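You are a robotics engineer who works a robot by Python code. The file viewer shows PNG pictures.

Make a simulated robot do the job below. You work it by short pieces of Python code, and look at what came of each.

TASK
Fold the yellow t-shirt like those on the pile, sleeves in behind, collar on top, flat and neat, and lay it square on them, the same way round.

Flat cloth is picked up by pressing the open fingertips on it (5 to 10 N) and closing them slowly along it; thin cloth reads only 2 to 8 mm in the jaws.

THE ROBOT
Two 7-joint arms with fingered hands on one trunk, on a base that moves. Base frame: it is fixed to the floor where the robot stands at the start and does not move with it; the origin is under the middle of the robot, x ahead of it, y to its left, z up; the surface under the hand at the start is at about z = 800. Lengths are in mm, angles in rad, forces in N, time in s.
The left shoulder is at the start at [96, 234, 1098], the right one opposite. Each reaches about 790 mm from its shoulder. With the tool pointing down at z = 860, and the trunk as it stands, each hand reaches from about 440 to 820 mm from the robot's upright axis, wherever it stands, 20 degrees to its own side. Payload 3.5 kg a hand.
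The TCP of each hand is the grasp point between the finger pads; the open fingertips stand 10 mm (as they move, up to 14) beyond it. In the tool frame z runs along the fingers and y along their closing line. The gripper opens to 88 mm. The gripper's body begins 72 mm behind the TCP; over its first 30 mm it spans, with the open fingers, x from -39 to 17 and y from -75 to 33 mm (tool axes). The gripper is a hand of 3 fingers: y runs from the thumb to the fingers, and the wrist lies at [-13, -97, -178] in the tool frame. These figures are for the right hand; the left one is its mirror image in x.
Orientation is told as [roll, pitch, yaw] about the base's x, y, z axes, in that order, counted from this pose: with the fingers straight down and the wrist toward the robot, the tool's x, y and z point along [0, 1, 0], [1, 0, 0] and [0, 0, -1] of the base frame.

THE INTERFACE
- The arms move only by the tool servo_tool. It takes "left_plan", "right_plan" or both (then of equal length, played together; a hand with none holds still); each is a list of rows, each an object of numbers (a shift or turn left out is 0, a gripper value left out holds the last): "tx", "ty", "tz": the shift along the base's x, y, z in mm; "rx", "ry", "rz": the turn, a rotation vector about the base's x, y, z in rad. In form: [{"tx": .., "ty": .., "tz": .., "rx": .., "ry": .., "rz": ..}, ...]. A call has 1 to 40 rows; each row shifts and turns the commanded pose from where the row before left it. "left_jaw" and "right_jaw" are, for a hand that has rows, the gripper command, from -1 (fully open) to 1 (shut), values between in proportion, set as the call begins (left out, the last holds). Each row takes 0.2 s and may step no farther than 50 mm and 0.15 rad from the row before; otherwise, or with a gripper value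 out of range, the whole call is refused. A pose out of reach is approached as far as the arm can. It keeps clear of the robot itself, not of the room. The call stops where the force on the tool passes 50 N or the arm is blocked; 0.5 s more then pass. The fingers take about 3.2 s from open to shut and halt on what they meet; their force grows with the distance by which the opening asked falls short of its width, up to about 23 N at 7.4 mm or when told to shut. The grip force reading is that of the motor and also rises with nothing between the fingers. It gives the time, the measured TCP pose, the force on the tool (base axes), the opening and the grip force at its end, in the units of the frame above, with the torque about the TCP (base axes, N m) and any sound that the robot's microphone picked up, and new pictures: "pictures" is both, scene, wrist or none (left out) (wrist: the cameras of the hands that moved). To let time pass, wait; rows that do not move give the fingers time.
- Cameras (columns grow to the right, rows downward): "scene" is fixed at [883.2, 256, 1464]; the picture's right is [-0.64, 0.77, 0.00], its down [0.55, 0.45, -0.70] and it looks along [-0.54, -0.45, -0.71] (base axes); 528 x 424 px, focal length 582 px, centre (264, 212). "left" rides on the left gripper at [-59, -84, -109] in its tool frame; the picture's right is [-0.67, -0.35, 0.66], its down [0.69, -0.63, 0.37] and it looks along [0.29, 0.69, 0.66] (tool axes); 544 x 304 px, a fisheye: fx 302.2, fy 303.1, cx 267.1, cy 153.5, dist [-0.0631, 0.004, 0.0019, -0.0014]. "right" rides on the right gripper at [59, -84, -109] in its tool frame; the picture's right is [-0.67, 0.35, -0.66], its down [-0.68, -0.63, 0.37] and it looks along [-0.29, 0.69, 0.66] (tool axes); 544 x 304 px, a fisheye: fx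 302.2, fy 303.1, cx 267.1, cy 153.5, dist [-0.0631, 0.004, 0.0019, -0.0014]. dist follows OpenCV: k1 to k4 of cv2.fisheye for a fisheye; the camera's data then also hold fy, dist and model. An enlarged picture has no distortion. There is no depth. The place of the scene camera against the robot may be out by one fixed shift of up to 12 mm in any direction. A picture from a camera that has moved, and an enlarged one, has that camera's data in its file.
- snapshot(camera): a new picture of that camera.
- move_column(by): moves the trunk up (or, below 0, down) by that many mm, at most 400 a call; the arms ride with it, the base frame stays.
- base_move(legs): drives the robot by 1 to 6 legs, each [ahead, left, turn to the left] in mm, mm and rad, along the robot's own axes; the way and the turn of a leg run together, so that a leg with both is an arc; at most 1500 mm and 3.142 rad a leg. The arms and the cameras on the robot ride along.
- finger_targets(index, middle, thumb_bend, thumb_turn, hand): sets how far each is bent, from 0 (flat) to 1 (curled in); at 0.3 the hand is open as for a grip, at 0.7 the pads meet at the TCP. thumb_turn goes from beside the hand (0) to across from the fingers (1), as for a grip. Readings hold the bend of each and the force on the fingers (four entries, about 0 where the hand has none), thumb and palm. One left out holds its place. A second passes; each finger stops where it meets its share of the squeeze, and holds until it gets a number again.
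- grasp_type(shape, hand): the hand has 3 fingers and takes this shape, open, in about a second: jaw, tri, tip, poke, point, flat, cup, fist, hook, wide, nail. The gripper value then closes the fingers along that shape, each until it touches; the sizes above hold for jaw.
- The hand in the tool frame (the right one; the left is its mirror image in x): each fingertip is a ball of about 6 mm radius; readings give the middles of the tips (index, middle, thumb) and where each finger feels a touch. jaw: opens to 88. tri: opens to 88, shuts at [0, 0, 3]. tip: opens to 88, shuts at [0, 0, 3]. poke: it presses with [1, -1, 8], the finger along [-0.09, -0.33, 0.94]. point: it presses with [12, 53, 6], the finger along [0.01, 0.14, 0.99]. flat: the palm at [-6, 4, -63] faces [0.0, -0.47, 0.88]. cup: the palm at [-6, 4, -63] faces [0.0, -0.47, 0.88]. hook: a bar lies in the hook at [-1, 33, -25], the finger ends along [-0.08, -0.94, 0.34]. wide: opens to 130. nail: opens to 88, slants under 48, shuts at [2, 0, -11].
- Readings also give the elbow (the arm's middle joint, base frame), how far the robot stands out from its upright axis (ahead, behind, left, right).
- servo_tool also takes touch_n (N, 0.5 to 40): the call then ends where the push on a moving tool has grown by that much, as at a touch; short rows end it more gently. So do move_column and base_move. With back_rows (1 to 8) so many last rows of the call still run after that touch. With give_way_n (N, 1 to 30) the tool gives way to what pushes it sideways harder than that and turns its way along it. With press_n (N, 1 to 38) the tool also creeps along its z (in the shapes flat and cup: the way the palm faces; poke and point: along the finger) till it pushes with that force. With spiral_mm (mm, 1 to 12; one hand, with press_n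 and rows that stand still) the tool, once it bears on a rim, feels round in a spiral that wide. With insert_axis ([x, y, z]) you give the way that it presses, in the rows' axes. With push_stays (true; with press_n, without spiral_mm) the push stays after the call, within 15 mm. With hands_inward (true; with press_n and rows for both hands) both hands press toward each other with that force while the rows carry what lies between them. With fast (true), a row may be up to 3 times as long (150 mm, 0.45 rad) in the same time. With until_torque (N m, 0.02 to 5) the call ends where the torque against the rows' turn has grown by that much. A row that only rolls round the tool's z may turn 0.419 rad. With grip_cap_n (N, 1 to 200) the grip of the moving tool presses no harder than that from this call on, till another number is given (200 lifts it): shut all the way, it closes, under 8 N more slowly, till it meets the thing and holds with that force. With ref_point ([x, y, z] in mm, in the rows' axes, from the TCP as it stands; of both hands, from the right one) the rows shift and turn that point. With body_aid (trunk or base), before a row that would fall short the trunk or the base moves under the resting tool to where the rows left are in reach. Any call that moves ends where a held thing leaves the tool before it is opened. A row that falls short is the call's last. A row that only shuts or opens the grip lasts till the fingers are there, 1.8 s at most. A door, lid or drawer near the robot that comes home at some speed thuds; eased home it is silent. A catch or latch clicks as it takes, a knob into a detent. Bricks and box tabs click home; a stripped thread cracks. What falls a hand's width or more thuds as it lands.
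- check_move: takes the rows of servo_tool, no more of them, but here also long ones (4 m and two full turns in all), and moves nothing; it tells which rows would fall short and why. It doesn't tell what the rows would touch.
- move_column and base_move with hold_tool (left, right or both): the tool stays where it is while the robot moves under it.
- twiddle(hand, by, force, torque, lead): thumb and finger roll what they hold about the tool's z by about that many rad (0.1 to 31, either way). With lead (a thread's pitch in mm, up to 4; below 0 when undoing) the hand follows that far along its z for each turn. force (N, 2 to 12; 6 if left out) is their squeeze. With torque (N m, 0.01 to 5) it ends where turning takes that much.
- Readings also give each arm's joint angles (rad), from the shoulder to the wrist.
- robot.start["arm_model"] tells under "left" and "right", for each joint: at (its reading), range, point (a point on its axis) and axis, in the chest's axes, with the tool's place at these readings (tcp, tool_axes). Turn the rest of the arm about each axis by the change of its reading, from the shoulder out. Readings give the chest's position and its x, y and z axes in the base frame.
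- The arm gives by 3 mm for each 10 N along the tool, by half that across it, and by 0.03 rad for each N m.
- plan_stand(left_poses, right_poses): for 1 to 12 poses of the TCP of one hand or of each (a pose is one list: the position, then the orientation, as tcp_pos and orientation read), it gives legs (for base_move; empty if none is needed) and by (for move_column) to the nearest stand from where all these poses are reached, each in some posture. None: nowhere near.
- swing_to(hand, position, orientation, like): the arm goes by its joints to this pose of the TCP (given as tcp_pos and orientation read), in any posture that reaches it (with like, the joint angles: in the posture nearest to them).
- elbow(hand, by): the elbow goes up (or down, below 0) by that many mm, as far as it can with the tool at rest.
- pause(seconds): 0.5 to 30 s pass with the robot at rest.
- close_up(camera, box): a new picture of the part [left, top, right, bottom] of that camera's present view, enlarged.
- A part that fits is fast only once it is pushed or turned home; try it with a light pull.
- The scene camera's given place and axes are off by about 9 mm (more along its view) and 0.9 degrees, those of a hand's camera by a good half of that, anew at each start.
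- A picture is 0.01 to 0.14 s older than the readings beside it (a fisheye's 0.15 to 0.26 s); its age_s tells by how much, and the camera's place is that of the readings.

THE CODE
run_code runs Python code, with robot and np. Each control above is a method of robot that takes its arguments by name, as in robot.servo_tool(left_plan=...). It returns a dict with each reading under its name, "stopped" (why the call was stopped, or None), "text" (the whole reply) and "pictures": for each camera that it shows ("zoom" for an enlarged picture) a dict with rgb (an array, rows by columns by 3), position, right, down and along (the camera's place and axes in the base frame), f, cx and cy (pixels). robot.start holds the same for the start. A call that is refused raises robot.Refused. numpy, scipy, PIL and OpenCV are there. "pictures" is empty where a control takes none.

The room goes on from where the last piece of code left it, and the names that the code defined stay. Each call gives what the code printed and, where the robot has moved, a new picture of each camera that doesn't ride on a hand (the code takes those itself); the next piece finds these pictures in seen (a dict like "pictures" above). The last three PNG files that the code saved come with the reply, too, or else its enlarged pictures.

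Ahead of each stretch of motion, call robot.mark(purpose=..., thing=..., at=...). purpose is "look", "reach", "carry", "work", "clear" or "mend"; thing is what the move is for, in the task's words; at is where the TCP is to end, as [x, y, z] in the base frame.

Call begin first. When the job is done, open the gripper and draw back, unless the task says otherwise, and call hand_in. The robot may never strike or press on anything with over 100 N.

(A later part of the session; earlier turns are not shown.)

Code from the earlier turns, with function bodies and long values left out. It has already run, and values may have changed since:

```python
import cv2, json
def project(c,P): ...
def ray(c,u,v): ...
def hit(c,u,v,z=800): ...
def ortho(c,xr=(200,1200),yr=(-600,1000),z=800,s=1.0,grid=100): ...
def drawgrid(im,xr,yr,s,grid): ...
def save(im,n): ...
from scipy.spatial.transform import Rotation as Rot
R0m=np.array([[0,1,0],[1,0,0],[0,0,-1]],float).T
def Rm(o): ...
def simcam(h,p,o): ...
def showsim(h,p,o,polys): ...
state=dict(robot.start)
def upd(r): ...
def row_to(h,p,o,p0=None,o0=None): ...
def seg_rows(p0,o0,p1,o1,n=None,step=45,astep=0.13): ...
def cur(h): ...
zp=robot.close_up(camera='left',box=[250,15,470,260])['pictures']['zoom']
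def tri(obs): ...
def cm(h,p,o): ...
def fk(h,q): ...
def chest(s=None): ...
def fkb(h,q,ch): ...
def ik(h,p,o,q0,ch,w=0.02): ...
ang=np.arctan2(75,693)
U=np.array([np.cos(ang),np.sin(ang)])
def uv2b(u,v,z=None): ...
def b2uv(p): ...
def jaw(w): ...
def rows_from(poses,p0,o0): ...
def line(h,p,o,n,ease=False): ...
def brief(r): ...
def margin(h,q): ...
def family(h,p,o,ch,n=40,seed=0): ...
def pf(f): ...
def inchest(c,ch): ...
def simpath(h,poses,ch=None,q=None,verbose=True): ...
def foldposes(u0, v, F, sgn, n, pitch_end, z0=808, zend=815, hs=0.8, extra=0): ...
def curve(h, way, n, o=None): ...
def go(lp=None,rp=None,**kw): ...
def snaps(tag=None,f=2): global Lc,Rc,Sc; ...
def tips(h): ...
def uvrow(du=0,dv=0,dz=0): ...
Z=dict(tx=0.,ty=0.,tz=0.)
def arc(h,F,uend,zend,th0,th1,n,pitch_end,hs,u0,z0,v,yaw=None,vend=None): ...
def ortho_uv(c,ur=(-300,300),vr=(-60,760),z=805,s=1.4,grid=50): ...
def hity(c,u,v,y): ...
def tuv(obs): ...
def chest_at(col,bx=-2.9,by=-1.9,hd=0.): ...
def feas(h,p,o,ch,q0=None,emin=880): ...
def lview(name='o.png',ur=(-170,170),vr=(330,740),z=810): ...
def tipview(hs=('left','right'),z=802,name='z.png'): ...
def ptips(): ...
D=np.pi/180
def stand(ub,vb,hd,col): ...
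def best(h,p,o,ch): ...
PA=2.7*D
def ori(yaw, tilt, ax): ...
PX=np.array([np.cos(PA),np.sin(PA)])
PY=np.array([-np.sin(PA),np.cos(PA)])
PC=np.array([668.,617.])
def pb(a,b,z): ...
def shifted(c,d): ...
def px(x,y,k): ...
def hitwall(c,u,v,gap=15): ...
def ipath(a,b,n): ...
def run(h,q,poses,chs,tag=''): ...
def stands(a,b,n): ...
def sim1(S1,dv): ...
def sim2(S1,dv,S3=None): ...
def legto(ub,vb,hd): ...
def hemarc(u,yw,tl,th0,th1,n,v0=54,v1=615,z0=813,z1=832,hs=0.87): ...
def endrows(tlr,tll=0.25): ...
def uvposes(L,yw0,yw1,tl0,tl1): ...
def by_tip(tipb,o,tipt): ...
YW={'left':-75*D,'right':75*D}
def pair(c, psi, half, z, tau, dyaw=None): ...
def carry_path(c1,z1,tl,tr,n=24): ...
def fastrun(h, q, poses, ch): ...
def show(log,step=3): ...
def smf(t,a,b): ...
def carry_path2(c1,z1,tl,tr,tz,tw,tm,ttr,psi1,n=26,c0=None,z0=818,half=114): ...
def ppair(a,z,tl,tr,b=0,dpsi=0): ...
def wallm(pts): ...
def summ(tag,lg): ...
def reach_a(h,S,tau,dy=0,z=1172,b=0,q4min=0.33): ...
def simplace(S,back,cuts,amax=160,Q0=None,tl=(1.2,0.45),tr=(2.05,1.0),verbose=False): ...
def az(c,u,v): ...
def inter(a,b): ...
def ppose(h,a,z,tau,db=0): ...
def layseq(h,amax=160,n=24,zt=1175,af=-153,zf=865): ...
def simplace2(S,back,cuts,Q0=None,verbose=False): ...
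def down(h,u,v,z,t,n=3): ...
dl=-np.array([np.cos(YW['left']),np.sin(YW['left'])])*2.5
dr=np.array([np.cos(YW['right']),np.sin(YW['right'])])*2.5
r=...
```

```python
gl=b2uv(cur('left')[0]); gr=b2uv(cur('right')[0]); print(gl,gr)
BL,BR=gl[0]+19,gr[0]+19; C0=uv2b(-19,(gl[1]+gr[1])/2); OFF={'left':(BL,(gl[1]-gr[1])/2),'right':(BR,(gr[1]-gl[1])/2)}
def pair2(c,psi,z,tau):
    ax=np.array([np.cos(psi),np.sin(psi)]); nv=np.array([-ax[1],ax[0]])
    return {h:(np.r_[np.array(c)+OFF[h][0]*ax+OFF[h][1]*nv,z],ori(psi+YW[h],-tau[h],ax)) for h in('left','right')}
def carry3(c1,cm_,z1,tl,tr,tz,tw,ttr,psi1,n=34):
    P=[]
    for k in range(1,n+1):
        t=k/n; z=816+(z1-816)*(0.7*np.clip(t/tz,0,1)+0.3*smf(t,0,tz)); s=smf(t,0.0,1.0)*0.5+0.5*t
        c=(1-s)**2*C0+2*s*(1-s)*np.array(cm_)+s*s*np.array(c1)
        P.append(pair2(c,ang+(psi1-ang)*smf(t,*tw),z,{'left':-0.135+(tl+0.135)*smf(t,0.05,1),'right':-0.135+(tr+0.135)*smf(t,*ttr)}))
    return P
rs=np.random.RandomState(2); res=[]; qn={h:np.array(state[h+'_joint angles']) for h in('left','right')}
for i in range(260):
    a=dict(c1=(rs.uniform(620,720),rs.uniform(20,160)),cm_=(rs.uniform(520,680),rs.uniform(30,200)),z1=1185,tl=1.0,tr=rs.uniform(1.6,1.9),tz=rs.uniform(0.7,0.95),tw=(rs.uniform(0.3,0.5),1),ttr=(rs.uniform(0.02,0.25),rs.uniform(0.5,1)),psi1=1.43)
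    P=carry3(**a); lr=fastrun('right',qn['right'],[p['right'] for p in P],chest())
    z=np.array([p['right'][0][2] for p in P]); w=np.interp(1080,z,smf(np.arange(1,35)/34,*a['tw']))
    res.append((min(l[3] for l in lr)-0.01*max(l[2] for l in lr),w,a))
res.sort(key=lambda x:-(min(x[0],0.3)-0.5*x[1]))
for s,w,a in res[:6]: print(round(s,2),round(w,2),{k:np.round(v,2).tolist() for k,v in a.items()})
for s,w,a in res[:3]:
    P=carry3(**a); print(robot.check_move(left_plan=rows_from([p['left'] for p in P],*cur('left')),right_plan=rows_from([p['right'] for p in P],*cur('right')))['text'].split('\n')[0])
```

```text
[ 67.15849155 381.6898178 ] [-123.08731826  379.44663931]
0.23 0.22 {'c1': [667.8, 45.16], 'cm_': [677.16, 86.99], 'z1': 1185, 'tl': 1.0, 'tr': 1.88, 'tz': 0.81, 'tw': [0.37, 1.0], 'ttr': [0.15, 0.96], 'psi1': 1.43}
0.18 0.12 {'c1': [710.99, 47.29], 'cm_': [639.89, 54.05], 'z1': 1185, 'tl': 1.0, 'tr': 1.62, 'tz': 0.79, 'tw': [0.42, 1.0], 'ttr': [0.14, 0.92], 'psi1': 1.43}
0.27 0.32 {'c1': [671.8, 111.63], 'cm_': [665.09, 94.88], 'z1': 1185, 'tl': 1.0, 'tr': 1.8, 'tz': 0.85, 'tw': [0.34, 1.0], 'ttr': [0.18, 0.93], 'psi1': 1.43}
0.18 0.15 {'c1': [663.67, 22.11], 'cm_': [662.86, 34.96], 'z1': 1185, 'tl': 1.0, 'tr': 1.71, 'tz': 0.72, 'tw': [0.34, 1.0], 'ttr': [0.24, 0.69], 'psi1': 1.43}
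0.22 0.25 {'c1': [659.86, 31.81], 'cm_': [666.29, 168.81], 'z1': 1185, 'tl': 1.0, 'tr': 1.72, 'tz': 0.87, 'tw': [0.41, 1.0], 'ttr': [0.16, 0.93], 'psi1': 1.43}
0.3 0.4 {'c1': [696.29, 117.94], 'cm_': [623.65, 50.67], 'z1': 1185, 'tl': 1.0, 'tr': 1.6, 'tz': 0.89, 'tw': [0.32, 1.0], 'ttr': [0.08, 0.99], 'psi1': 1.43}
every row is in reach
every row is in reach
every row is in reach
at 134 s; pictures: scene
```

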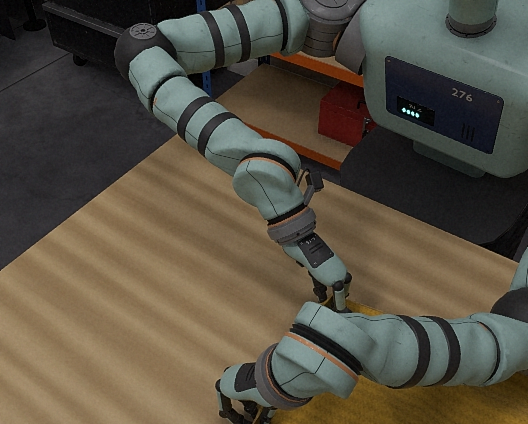

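```python
CP=carry3(**res[0][2])
robot.mark(purpose='carry',thing='folded yellow t-shirt onto the pile',at=pb(-144,86,865).tolist())
r=go(rows_from([p['left'] for p in CP[:9]],*cur('left')),rows_from([p['right'] for p in CP[:9]],*cur('right')))
snaps('lift4')
```

```text
t 135.9 stopped None
left [696.2, 67.7, 925.4] [-0.002, -0.019, -1.204] F [-0.7, 0.0, -0.3] w 0.0 g 22.6 ff [0.0, 0.0, 0.0, 0.0, 0.0, 0.1] 
   q [1.672, 0.431, -0.264, 0.827, 1.763, -1.929, -0.084] elb [416.0, 244.0, 988.0]
right [505.5, 44.4, 924.7] [0.011, -0.023, 1.328] F [-1.6, 0.5, -0.9] w 0.0 g 23.1 ff [0.0, 0.0, 0.1, 0.1, 0.0, 0.1] 
   q [1.991, 0.857, -1.312, 1.763, 2.072, -1.072, 0.326] elb [401.0, -331.0, 1093.0]
chest [60.6, -7.6, 1016.4] 0.324 travel [-106.0, 348.0] base [-6.6, -8.0, 0.005] out [740.0, 240.0, 320.0, 380.0]
at 136 s; pictures: scene, h.png
```

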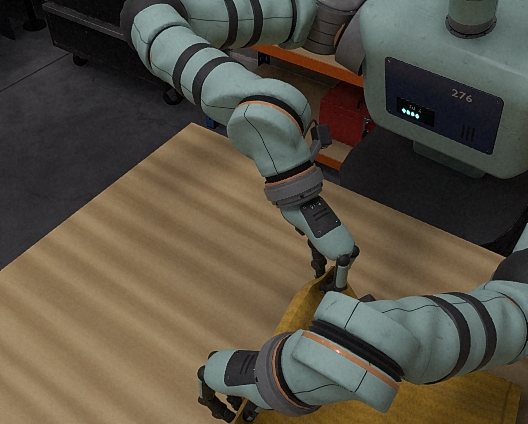

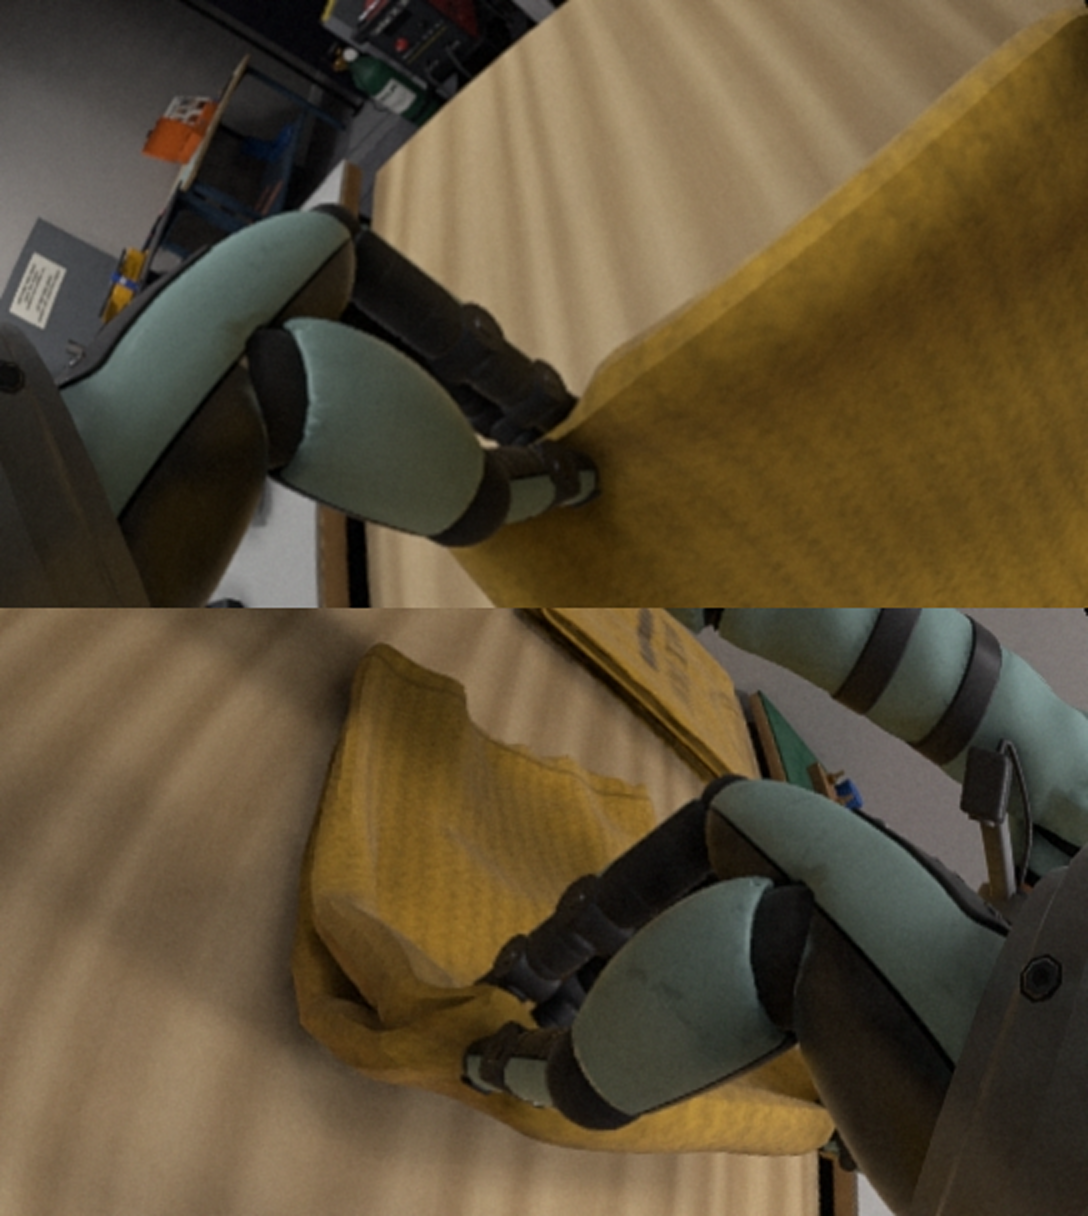

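```python
r=go(rows_from([p['left'] for p in CP[9:]],*cur('left')),rows_from([p['right'] for p in CP[9:]],*cur('right')))
snaps('hang')
save(cv2.resize(Sc['rgb'],None,fx=2,fy=2,interpolation=cv2.INTER_CUBIC),'z1.png')
```

```text
t 142.0 stopped None
left [678.0, 130.8, 1184.8] [-0.391, -0.944, 0.326] F [1.0, -1.6, 1.9] w 0.0 g 23.1 ff [0.0, 0.0, 0.0, 0.1, 0.0, 0.1] 
   q [1.552, 0.559, -0.211, 1.805, 0.559, -1.684, 1.3] elb [406.0, 292.0, 964.0]
right [653.5, -58.1, 1184.5] [-2.321, 1.112, 0.731] F [-2.6, -3.4, 2.0] w 0.0 g 23.1 ff [0.1, 0.1, 0.0, 0.0, 0.0, 0.0] 
   q [2.25, 0.894, -1.248, 1.73, 1.33, -1.679, -0.948] elb [378.0, -323.0, 1164.0]
chest [60.8, -7.5, 1015.4] 0.325 travel [-106.0, 348.0] base [-6.6, -8.0, 0.005] out [700.0, 240.0, 360.0, 380.0]
at 143 s; pictures: scene, h.png, z1.png
```

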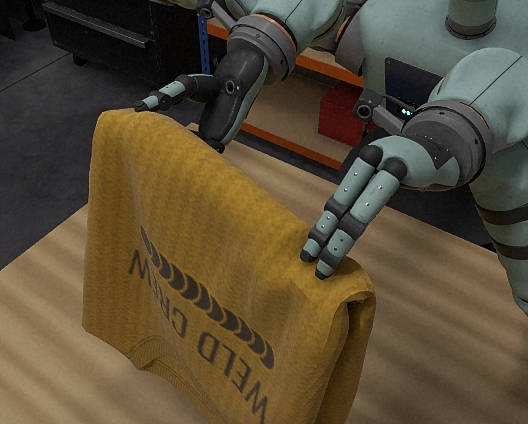

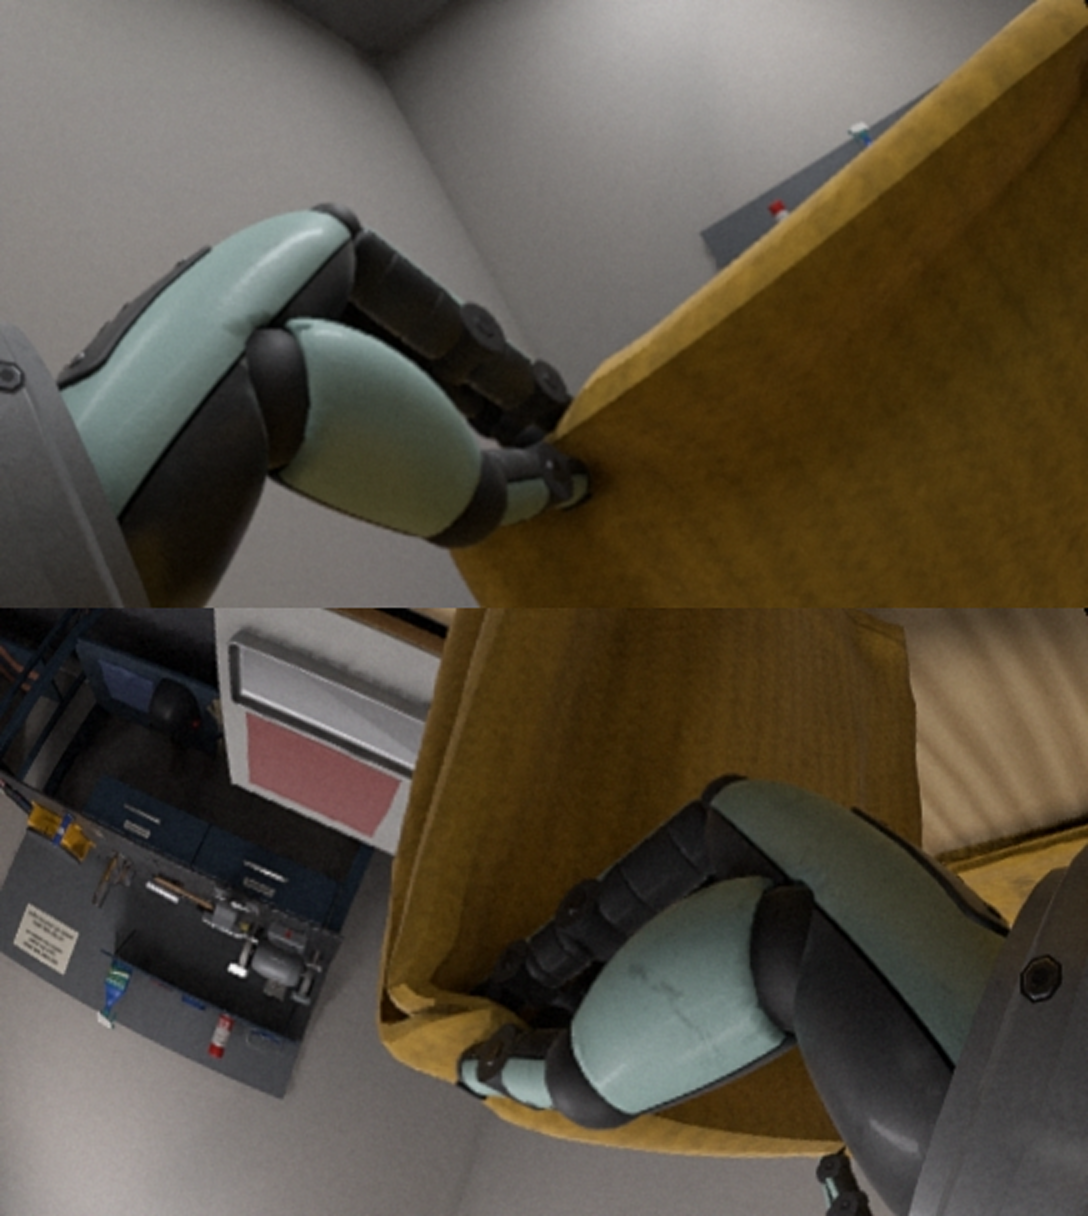

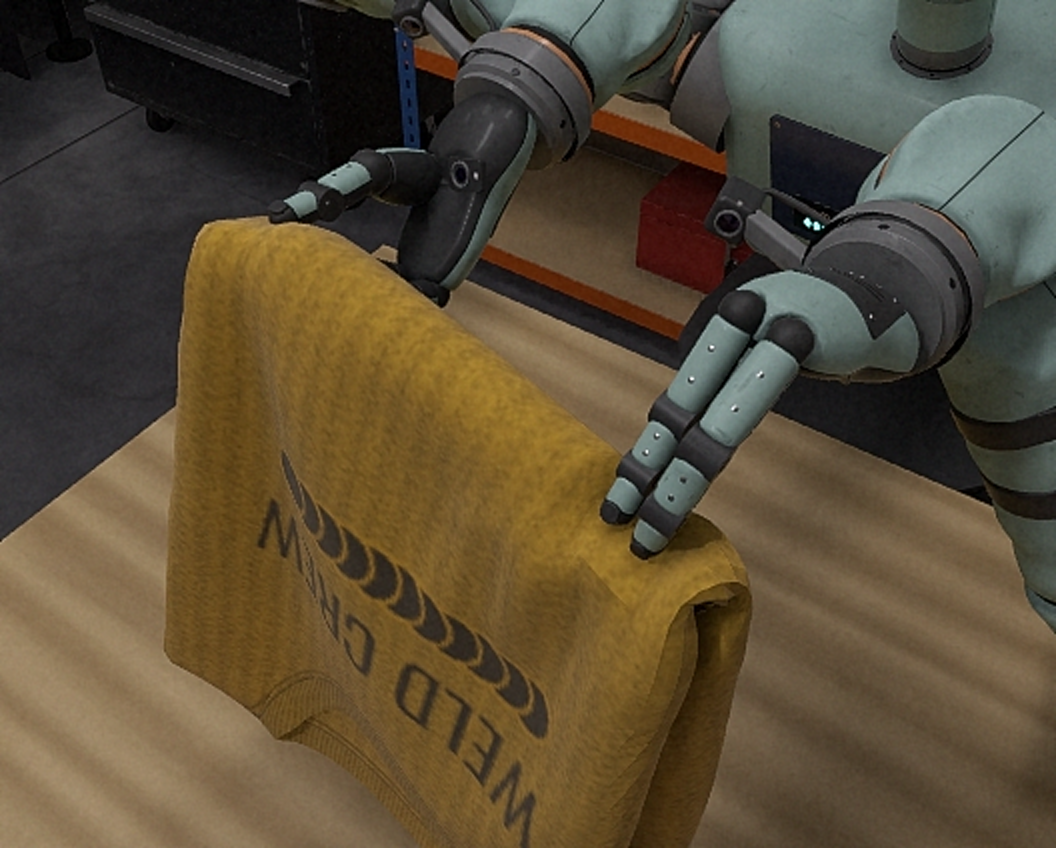

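```python
pl,pr=cur('left')[0],cur('right')[0]; ax=(pl-pr)[:2]; ax/=np.linalg.norm(ax); fw=np.array([ax[1],-ax[0]]); cc=pr[:2]-BR*ax
def rel(P): d=P[:2]-cc; return np.r_[d@fw,d@ax,P[2]-pr[2]].round()
print('tips',[rel(t) for t in tips('left')],[rel(t) for t in tips('right')])
print('scene check',[project(Sc,t).round()*2 for t in list(tips('left'))+list(tips('right'))])
for z in (870,885,900): print(z,'collar tip',rel(hit(Sc,138,370,z)),'shoulder',rel(hit(Sc,83.5,328.5,z+30)),'neck',rel(hit(Sc,190,405,z+25)))
for z in (870,885,900): print(z,'hem corner',rel(hit(Rc,452,11,z)),rel(hit(Rc,428,6,z)))
zr=robot.close_up(camera='right',box=[380,0,544,170])['pictures']['zoom']; save((255*(zr['rgb']/255.)**0.7).astype(np.uint8),'z1.png')
zs=robot.close_up(camera='scene',box=[60,280,260,424])['pictures']['zoom']; save(zs['rgb'],'z2.png')
print(rel(Rc['position']))
```

```text
tips [array([ 4., 83.,  1.]), array([ 5., 97., -1.]), array([ -3.,  86., -11.])] [array([   4., -109.,   -1.]), array([  2., -94.,   3.]), array([  -1., -108.,   14.])]
scene check [array([618., 508.]), array([648., 542.]), array([638., 526.]), array([268., 246.]), array([294., 250.]), array([276., 210.])]
870 collar tip [  61. -106. -314.] shoulder [  83. -174. -284.] neck [  50.  -21. -290.]
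885 collar tip [  64.  -97. -300.] shoulder [  86. -163. -270.] neck [  54.  -14. -274.]
900 collar tip [  68.  -88. -284.] shoulder [  88. -152. -254.] neck [  58.   -7. -260.]
870 hem corner [ -45.   64. -314.] [ -17.   43. -314.]
885 hem corner [ -49.   53. -300.] [ -22.   33. -300.]
900 hem corner [ -52.   42. -284.] [ -26.   23. -284.]
[-123. -187.   24.]
at 146 s; pictures: z1.png, z2.png
```

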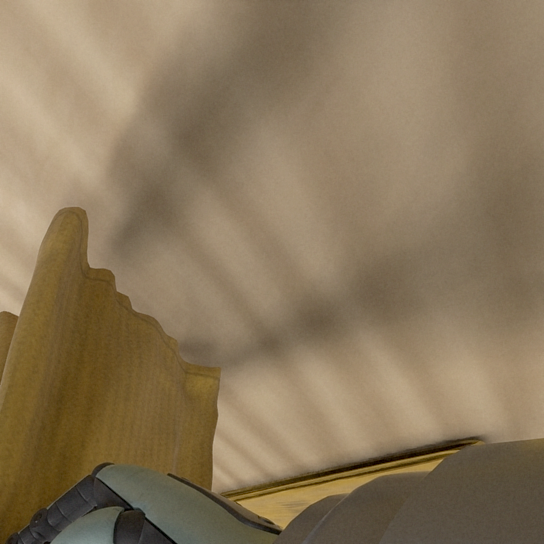

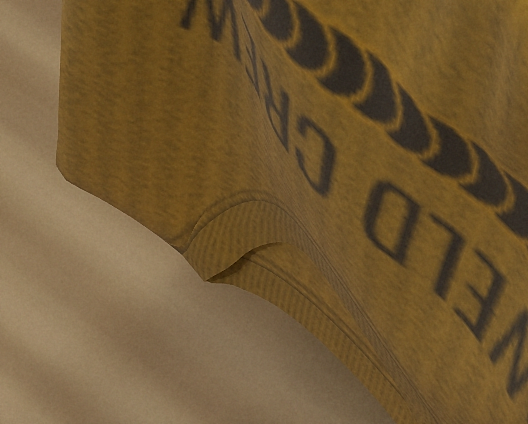

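```python
for z in (840,860,880,900):
    print(z,'hem R',rel(hit(zr,70,208,z)),'hem mid',rel(hit(zr,130,305,z)),'hem L',rel(hit(zr,220,368,z)),'shoulder R',rel(hit(zr,10,313,z+20)))
print('shoulder R stereo',[ (rel(a),b) for a,b in [tri([(zr,8,313),(zs,62,178)])]])
z3=robot.close_up(camera='right',box=[190,0,440,150])['pictures']['zoom']; save((255*(z3['rgb']/255.)**0.7).astype(np.uint8),'z1.png')
z4=robot.close_up(camera='left',box=[300,150,544,304])['pictures']['zoom']; save((255*(z4['rgb']/255.)**0.7).astype(np.uint8),'z2.png')
```

```text
840 hem R [   9. -165. -344.] hem mid [   9.  -56. -344.] hem L [ -38.   84. -344.] shoulder R [ 114. -158. -324.]
860 hem R [   1. -166. -324.] hem mid [   1.  -63. -324.] hem L [ -42.   70. -324.] shoulder R [ 101. -160. -304.]
880 hem R [  -6. -168. -304.] hem mid [  -6.  -70. -304.] hem L [ -47.   55. -304.] shoulder R [  87. -162. -284.]
900 hem R [ -13. -169. -284.] hem mid [ -13.  -77. -284.] hem L [ -52.   40. -284.] shoulder R [  73. -163. -264.]
shoulder R stereo [(array([  85., -165., -277.]), [np.float64(1.5), np.float64(1.5)])]
at 150 s; pictures: z1.png, z2.png
```

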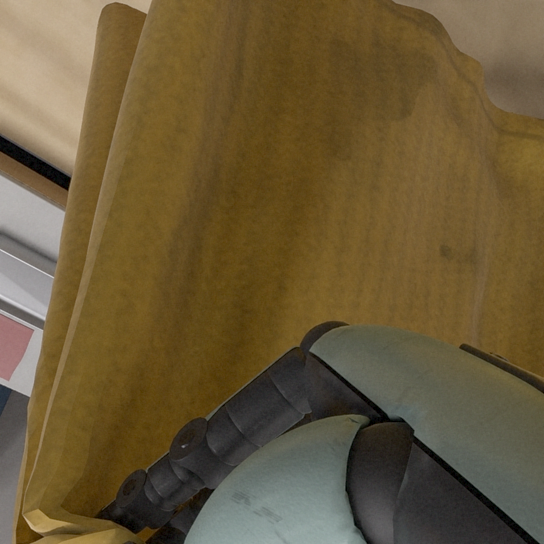

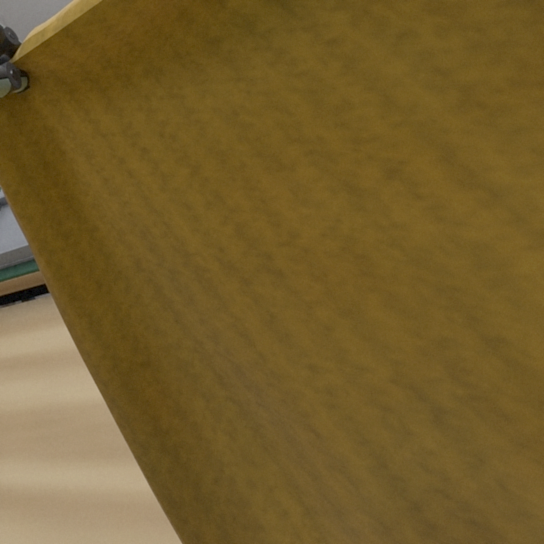

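```python
def ppose(h,a,z,tau,db=0,dz=0): 
    s=1 if h=='left' else -1
    return (np.r_[PC+(a+3*s)*PX+((BL if h=='left' else BR)+db)*PY,z+s*dz],ori(PA+np.pi/2+YW[h],-tau,PY))
SP=(-542,778,5,-85)
def to_now(pose,S):
    # the same pose relative to the base, at the present stand
    x,y,th=state['robot x, y, heading']; b=uv2b(*S[:2]); dth=th-(ang+S[2]*D); Rz=Rot.from_euler('z',dth).as_matrix()
    return (Rz@(pose[0]-np.r_[b,0])+np.array([x,y,0]),Rot.from_matrix(Rz@Rm(pose[1])@R0m.T).as_euler('xyz'))
qn={h:np.array(state[h+'_joint angles']) for h in('left','right')}
b0=b2uv(state['robot x, y, heading']); S_now=(b0[0],b0[1],(state['robot x, y, heading'][2]-ang)/D,-65)
MID={}
for h,tau in(('left',1.15),('right',1.95)):
    T=ppose(h,125,1205,tau,dz=8); MID[h]=to_now(T,SP); print(MID[h][0].round())
    lg=fastrun(h,qn[h],ipath(cur(h),MID[h],8),chest()); q=summ(h+' here',lg)
    T2=ppose(h,125,1185,tau,dz=8); q=summ(h+' there',fastrun(h,q,[T2]*2,stand(*SP)))
    q=summ(h+' out',fastrun(h,q,ipath(T2,ppose(h,180,1168,1.2 if h=='left' else 2.05,dz=8),5),stand(*SP)))
print(robot.check_move(left_plan=line('left',*MID['left'],10,True),right_plan=line('right',*MID['right'],10,True))['text'])
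```

```text
[ 830.  167. 1213.]
  left here e0 m0.80 wall301 zmin969 q[ 1.8  0.6 -0.4  1.   0.2 -0.8  1.1] elb[ 415.  279. 1031.] sh[ 118.  227. 1020.]
  left there e0 m1.03 wall755 zmin997 q[ 1.8  0.6 -0.4  1.1  0.3 -0.9  1.1] elb[377. 752. 997.] sh[ 98. 636. 995.]
  left out e0 m0.65 wall749 zmin1000 q[ 1.9  0.5 -0.4  0.7 -0.  -0.5  1.2] elb[ 390.  711. 1024.] sh[ 98. 635. 997.]
[ 797.  -21. 1197.]
  right here e0 m0.74 wall-32 zmin1135 q[ 2.2  0.5 -1.3  0.9  1.1 -1.1 -1.5] elb[ 404. -209. 1135.] sh[ 122. -238. 1029.]
  right there e0 m0.71 wall469 zmin1114 q[ 2.3  0.5 -1.3  1.   1.1 -1.2 -1.4] elb[ 460.  250. 1114.] sh[ 187.  180. 1004.]
  right out e0 m0.54 wall469 zmin1091 q[ 2.2  0.4 -1.3  0.6  0.9 -0.9 -1.6] elb[ 454.  293. 1091.] sh[ 187.  180. 1003.]
every row is in reach
left fingertips at the last pose, as now bent (base frame): [[832.0, 161.0, 1213.0], [836.0, 175.0, 1213.0], [828.0, 168.0, 1201.0]]
right fingertips at the last pose, as now bent (base frame): [[800.0, -27.0, 1197.0], [800.0, -11.0, 1201.0], [794.0, -24.0, 1211.0]]
at 153 s; pictures: scene
```

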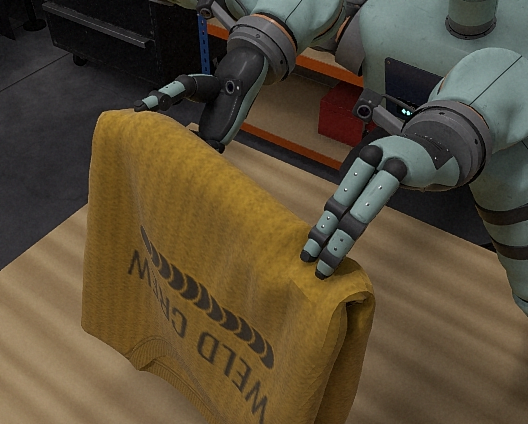

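```python
r=upd(robot.elbow(hand='left',by=-25)); brief(r)
qn={h:np.array(state[h+'_joint angles']) for h in('left','right')}
h='left'; tau=1.15
lg=fastrun(h,qn[h],ipath(cur(h),MID[h],8),chest()); q=summ(h+' here',lg)
T2=ppose(h,125,1185,tau,dz=8); q=summ(h+' there',fastrun(h,q,[T2]*2,stand(*SP)))
q=summ(h+' out',fastrun(h,q,ipath(T2,ppose(h,180,1168,1.2,dz=8),5),stand(*SP)))
```

```text
t 157.5 stopped None
left [677.3, 131.0, 1185.1] [-0.391, -0.944, 0.325] F [0.3, -2.8, 1.0] w 0.0 g 23.5 ff [0.0, 0.1, 0.1, 0.0, 0.1, 0.0] 
   q [1.525, 0.368, -0.044, 1.805, 0.442, -1.682, 1.094] elb [407.0, 245.0, 941.0]
right [653.1, -58.8, 1185.5] [-2.323, 1.112, 0.729] F [-2.2, -4.2, 2.4] w 0.0 g 22.8 ff [0.1, 0.0, 0.1, 0.1, 0.1, 0.1] 
   q [2.248, 0.895, -1.248, 1.731, 1.33, -1.679, -0.949] elb [377.0, -323.0, 1165.0]
chest [60.4, -7.6, 1016.1] 0.324 travel [-106.0, 348.0] base [-6.6, -8.0, 0.005] out [700.0, 240.0, 310.0, 380.0]
  left here e0 m0.80 wall267 zmin945 q[ 1.7  0.5 -0.2  1.   0.2 -0.8  1. ] elb[ 418.  260. 1018.] sh[ 117.  227. 1020.]
  left there e0 m0.93 wall733 zmin982 q[ 1.7  0.5 -0.2  1.1  0.2 -0.9  1. ] elb[385. 731. 982.] sh[ 98. 636. 994.]
  left out e0 m0.65 wall729 zmin986 q[ 1.9  0.5 -0.2  0.7 -0.1 -0.5  1.1] elb[ 393.  700. 1016.] sh[ 98. 635. 997.]
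at 158 s; pictures: scene
```

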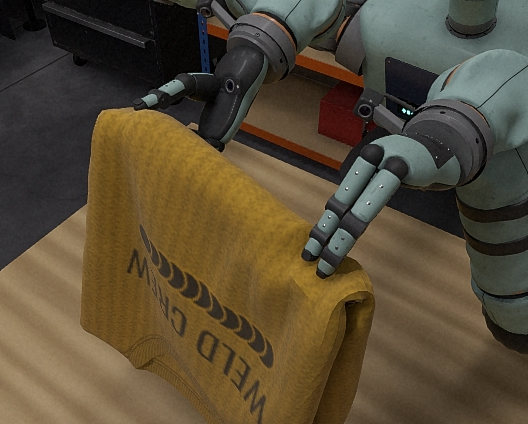

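```python
r=go(line('left',*MID['left'],9,True),line('right',*MID['right'],9,True))
r=upd(robot.move_column(by=-20))
leg=legto(-590,740,5); print(leg); t0=state['time_s']
r=upd(robot.base_move(legs=[leg])); brief(r); print('dt',r['time_s']-t0,b2uv(r['robot x, y, heading']),(r['robot x, y, heading'][2]-ang)/D)
def pr_(P): d=np.array(P[:2])-PC; return np.r_[d@PX,d@PY,P[2]].round()
print(pr_(cur('left')[0]),pr_(cur('right')[0]),'elbow metric',state['left_elbow'][1]-0.1*(state['left_elbow'][0]-408))
snaps('atpile')
zr=robot.close_up(camera='right',box=[330,0,544,214])['pictures']['zoom']; save(cv2.resize((255*(zr['rgb']/255.)**0.7).astype(np.uint8),None,fx=1.6,fy=1.6,interpolation=cv2.INTER_CUBIC),'z1.png')
```

```text
t 161.6 stopped None
left [830.3, 166.5, 1212.6] [-0.513, -1.079, 0.429] F [0.2, -3.2, 0.0] w 0.0 g 23.3 ff [0.0, 0.0, 0.0, 0.0, 0.0, 0.0] 
   q [1.74, 0.492, -0.162, 1.031, 0.171, -0.81, 0.958] elb [417.0, 258.0, 1016.0]
right [798.1, -19.6, 1196.7] [-2.424, 1.058, 0.644] F [-3.1, -4.9, 2.6] w 0.0 g 23.0 ff [0.0, 0.0, 0.0, 0.1, 0.1, 0.0] 
   q [2.22, 0.51, -1.257, 0.885, 1.045, -1.15, -1.449] elb [402.0, -213.0, 1137.0]
chest [61.2, -7.2, 1016.0] 0.325 travel [-106.0, 348.0] base [-6.6, -8.0, 0.005] out [860.0, 240.0, 330.0, 300.0]
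[0.35219986382103496, 346.43740976296476, 0.19007198047723958]
t 165.5 stopped None
left [742.4, 669.1, 1192.5] [-0.524, -1.08, 0.635] F [1.7, -2.5, 0.5] w 0.0 g 23.3 ff [0.0, 0.0, 0.1, 0.0, 0.1, 0.0] 
   q [1.761, 0.33, 0.15, 1.094, 0.096, -0.848, 0.681] elb [338.0, 640.0, 972.0]
right [746.8, 480.6, 1176.0] [-2.435, 1.058, 0.833] F [-0.6, -5.2, 1.8] w 0.0 g 23.3 ff [0.1, 0.0, 0.0, 0.0, 0.0, 0.1] 
   q [2.101, 0.456, -0.848, 0.956, 0.82, -1.337, -1.552] elb [418.0, 220.0, 1071.0]
chest [32.7, 350.2, 991.5] 0.363 travel [-86.0, 369.0] base [-48.0, 332.1, 0.208] out [860.0, 240.0, 300.0, 300.0]
dt 2.8000000000000114 [-597.70463546  736.68787743] 5.7407209561169035
[  77.   49. 1192.] [  72. -140. 1176.] elbow metric 647.0
at 167 s; pictures: scene, h.png, z1.png
```

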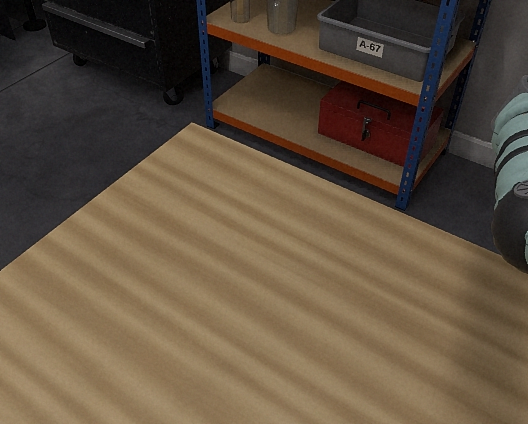

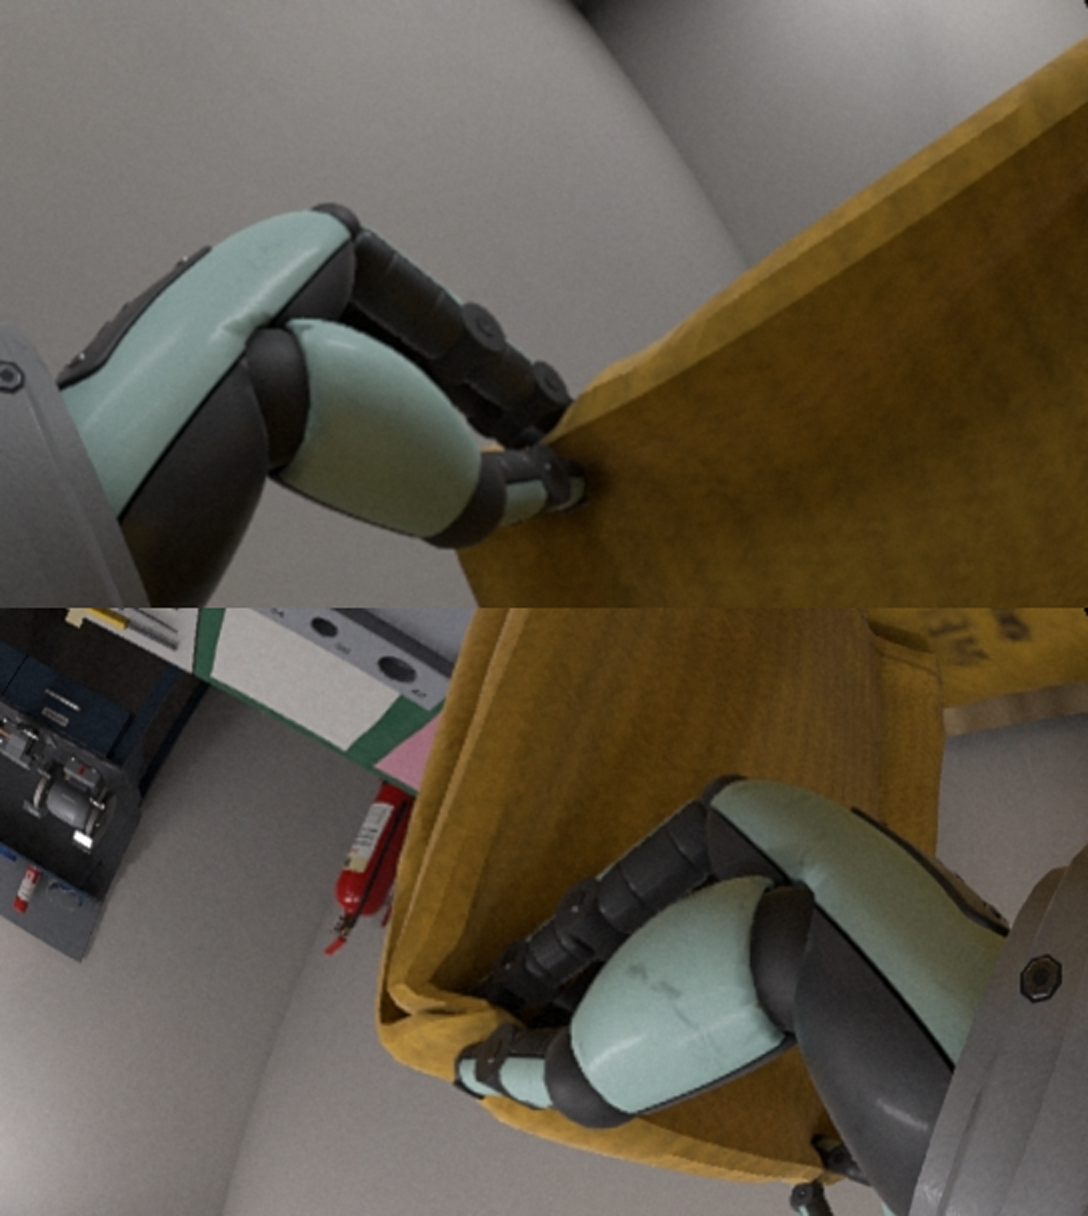

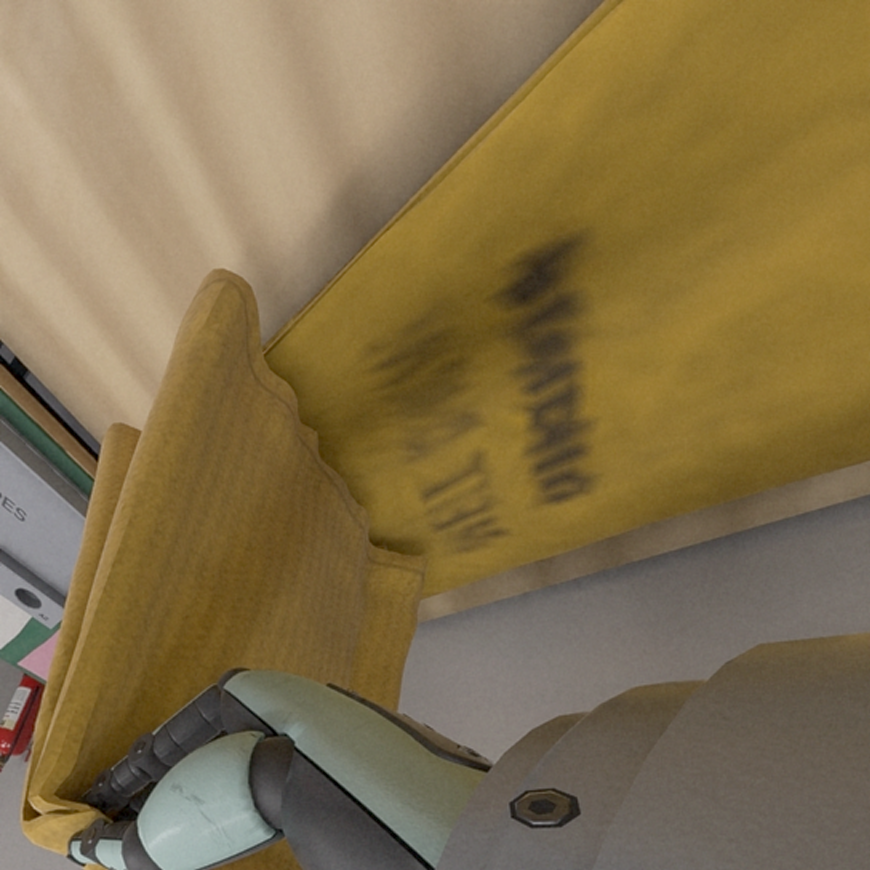

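```python
def ortho_p(c,ar=(-220,240),br=(-220,200),z=842,s=1.3,grid=50):
    us=np.arange(ar[1],ar[0],-1/s); vs=np.arange(br[1],br[0],-1/s)
    A_,B_=np.meshgrid(us,vs,indexing='ij'); X=PC[0]+A_*PX[0]+B_*PY[0]; Y=PC[1]+A_*PX[1]+B_*PY[1]
    uv=project(c,np.stack([X,Y,np.full_like(X,z)],-1)).astype(np.float32)
    im=cv2.remap(np.ascontiguousarray(c['rgb']),uv[...,0],uv[...,1],cv2.INTER_CUBIC,borderValue=(0,0,0))
    return drawgrid(im,ar,br,s,grid) if grid else im
save(np.hstack([ortho_p(zp),ortho_p(zr)]),'o.png')
print('hands',pr_(cur('left')[0]),pr_(cur('right')[0]),'cam',pr_(zr['position']))
for z in (860,872,885):
    print(z,[pr_(hit(zr,u/1.6,v/1.6,z)).tolist() for u,v in ((225,270),(315,440),(370,543),(426,558))],'shoulder',pr_(hit(zr,120/1.6,424/1.6,z+27)))
print(state['time_s'],state['robot x, y, heading'],state['left_elbow'])
```

```text
hands [  77.   49. 1192.] [  72. -140. 1176.] cam [ -50. -228. 1190.]
860 [[72.0, -195.0, 860.0], [71.0, -83.0, 860.0], [69.0, 22.0, 860.0], [40.0, 61.0, 860.0]] shoulder [ 162. -194.  887.]
872 [[68.0, -197.0, 872.0], [67.0, -88.0, 872.0], [65.0, 13.0, 872.0], [36.0, 50.0, 872.0]] shoulder [ 153. -196.  899.]
885 [[63.0, -198.0, 885.0], [62.0, -94.0, 885.0], [60.0, 3.0, 885.0], [33.0, 39.0, 885.0]] shoulder [ 144. -197.  912.]
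165.5 [-48.0, 332.1, 0.208] [338.0, 640.0, 972.0]
at 167 s; pictures: o.png
```

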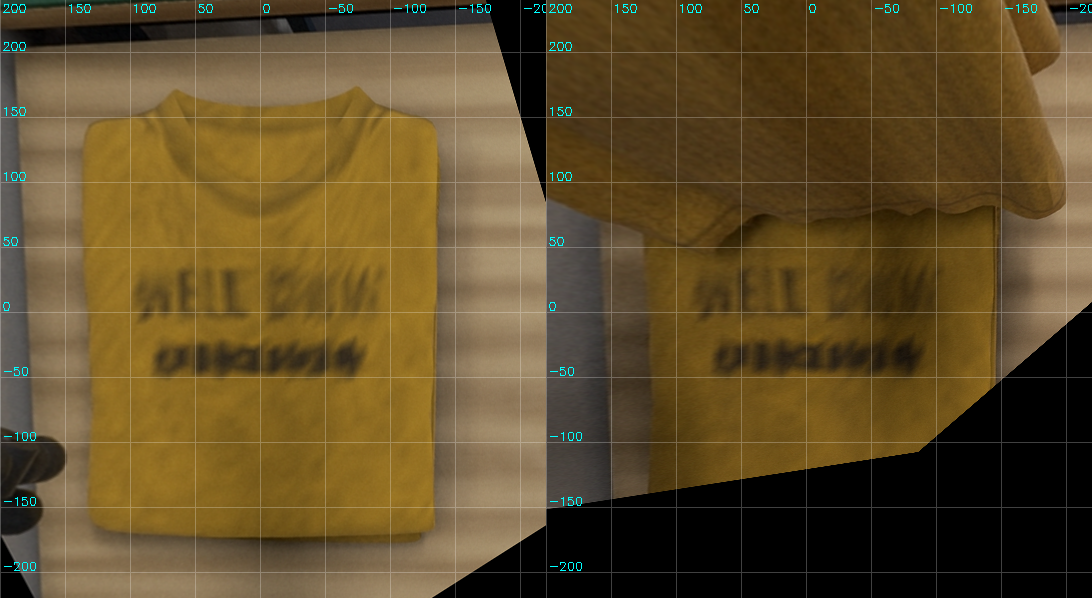

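```python
import inspect
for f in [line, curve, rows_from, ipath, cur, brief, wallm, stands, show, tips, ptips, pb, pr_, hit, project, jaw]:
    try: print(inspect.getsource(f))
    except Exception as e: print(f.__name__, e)
print(state['text'])
snaps('pre')
z1=robot.close_up(camera='right',box=[330,0,544,214])['pictures']['zoom']; save(z1['rgb'],'z.png'); save(Sc['rgb'],'s.png')
```

```text
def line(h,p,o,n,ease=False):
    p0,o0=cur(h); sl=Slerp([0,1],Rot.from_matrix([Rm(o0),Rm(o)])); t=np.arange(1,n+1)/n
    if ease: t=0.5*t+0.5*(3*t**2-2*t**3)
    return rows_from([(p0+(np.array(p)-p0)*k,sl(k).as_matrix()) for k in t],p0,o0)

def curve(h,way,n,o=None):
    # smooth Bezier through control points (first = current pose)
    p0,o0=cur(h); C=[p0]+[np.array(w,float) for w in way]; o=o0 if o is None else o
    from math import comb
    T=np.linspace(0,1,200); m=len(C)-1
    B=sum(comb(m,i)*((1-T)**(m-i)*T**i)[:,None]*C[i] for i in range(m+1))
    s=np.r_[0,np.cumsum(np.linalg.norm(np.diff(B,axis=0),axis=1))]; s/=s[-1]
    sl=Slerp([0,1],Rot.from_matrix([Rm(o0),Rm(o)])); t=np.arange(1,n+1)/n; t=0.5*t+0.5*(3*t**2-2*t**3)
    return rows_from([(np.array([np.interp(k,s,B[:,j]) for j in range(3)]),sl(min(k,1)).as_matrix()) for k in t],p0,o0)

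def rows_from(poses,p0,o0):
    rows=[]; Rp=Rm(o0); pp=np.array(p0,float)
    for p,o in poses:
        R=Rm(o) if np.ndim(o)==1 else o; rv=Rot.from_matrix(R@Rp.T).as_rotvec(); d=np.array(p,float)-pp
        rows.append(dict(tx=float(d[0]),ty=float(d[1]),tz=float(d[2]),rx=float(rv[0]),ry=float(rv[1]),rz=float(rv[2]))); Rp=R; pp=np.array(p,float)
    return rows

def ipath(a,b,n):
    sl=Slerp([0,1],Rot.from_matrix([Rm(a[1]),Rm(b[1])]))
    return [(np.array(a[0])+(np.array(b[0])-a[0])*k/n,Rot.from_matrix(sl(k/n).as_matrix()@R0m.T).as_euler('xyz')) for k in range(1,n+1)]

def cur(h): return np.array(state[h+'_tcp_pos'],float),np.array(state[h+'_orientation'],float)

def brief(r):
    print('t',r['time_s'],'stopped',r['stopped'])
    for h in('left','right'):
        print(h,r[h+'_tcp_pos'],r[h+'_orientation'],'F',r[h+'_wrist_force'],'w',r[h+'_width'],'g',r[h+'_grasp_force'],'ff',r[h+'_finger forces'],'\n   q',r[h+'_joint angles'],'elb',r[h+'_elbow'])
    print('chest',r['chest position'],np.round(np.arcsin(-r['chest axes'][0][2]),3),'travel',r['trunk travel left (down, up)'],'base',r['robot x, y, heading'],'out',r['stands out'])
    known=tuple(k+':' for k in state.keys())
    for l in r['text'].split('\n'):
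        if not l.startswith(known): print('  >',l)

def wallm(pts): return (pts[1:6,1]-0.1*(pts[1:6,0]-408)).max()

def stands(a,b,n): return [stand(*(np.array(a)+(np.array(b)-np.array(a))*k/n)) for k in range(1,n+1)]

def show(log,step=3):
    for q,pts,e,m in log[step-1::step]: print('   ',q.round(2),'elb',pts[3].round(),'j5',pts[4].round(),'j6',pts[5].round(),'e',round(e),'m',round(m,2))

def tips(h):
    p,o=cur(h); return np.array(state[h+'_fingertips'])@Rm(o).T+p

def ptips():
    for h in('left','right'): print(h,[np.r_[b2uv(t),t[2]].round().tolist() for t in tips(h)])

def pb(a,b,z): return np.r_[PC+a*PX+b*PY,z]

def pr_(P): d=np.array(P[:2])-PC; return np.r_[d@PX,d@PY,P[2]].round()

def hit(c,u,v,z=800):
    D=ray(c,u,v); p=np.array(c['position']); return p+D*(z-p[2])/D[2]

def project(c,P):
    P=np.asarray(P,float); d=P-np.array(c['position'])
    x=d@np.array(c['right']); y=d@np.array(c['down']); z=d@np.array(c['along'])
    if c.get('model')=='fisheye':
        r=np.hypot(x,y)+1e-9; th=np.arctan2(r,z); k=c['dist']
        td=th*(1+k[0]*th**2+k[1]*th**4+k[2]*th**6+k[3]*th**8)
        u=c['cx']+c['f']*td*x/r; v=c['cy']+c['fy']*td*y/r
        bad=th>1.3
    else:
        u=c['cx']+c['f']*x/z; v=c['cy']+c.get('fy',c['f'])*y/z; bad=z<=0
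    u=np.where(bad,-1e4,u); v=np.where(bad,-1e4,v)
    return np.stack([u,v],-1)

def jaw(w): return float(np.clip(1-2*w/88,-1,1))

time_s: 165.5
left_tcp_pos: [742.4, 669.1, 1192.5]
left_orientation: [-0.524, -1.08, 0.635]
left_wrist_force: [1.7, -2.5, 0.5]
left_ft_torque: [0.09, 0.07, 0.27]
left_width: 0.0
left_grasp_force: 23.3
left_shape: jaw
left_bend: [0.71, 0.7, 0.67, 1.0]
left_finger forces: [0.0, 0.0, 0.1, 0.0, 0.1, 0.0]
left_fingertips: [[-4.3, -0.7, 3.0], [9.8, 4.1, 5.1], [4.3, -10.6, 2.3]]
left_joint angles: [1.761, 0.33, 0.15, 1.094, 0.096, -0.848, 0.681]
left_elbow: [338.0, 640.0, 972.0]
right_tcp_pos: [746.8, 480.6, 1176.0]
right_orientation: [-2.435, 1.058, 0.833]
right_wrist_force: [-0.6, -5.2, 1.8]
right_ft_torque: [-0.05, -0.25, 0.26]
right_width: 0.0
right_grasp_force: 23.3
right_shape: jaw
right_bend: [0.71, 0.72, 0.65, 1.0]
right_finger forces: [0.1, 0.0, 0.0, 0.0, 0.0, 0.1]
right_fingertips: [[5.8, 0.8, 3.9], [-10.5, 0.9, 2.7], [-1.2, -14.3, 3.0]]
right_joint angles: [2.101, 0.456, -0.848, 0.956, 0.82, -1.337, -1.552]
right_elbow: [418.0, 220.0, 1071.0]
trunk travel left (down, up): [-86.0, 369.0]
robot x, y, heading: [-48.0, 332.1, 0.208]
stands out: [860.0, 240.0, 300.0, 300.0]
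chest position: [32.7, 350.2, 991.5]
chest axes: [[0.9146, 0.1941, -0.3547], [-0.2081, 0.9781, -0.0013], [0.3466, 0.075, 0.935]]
at 172 s; pictures: h.png, z.png, s.png
```

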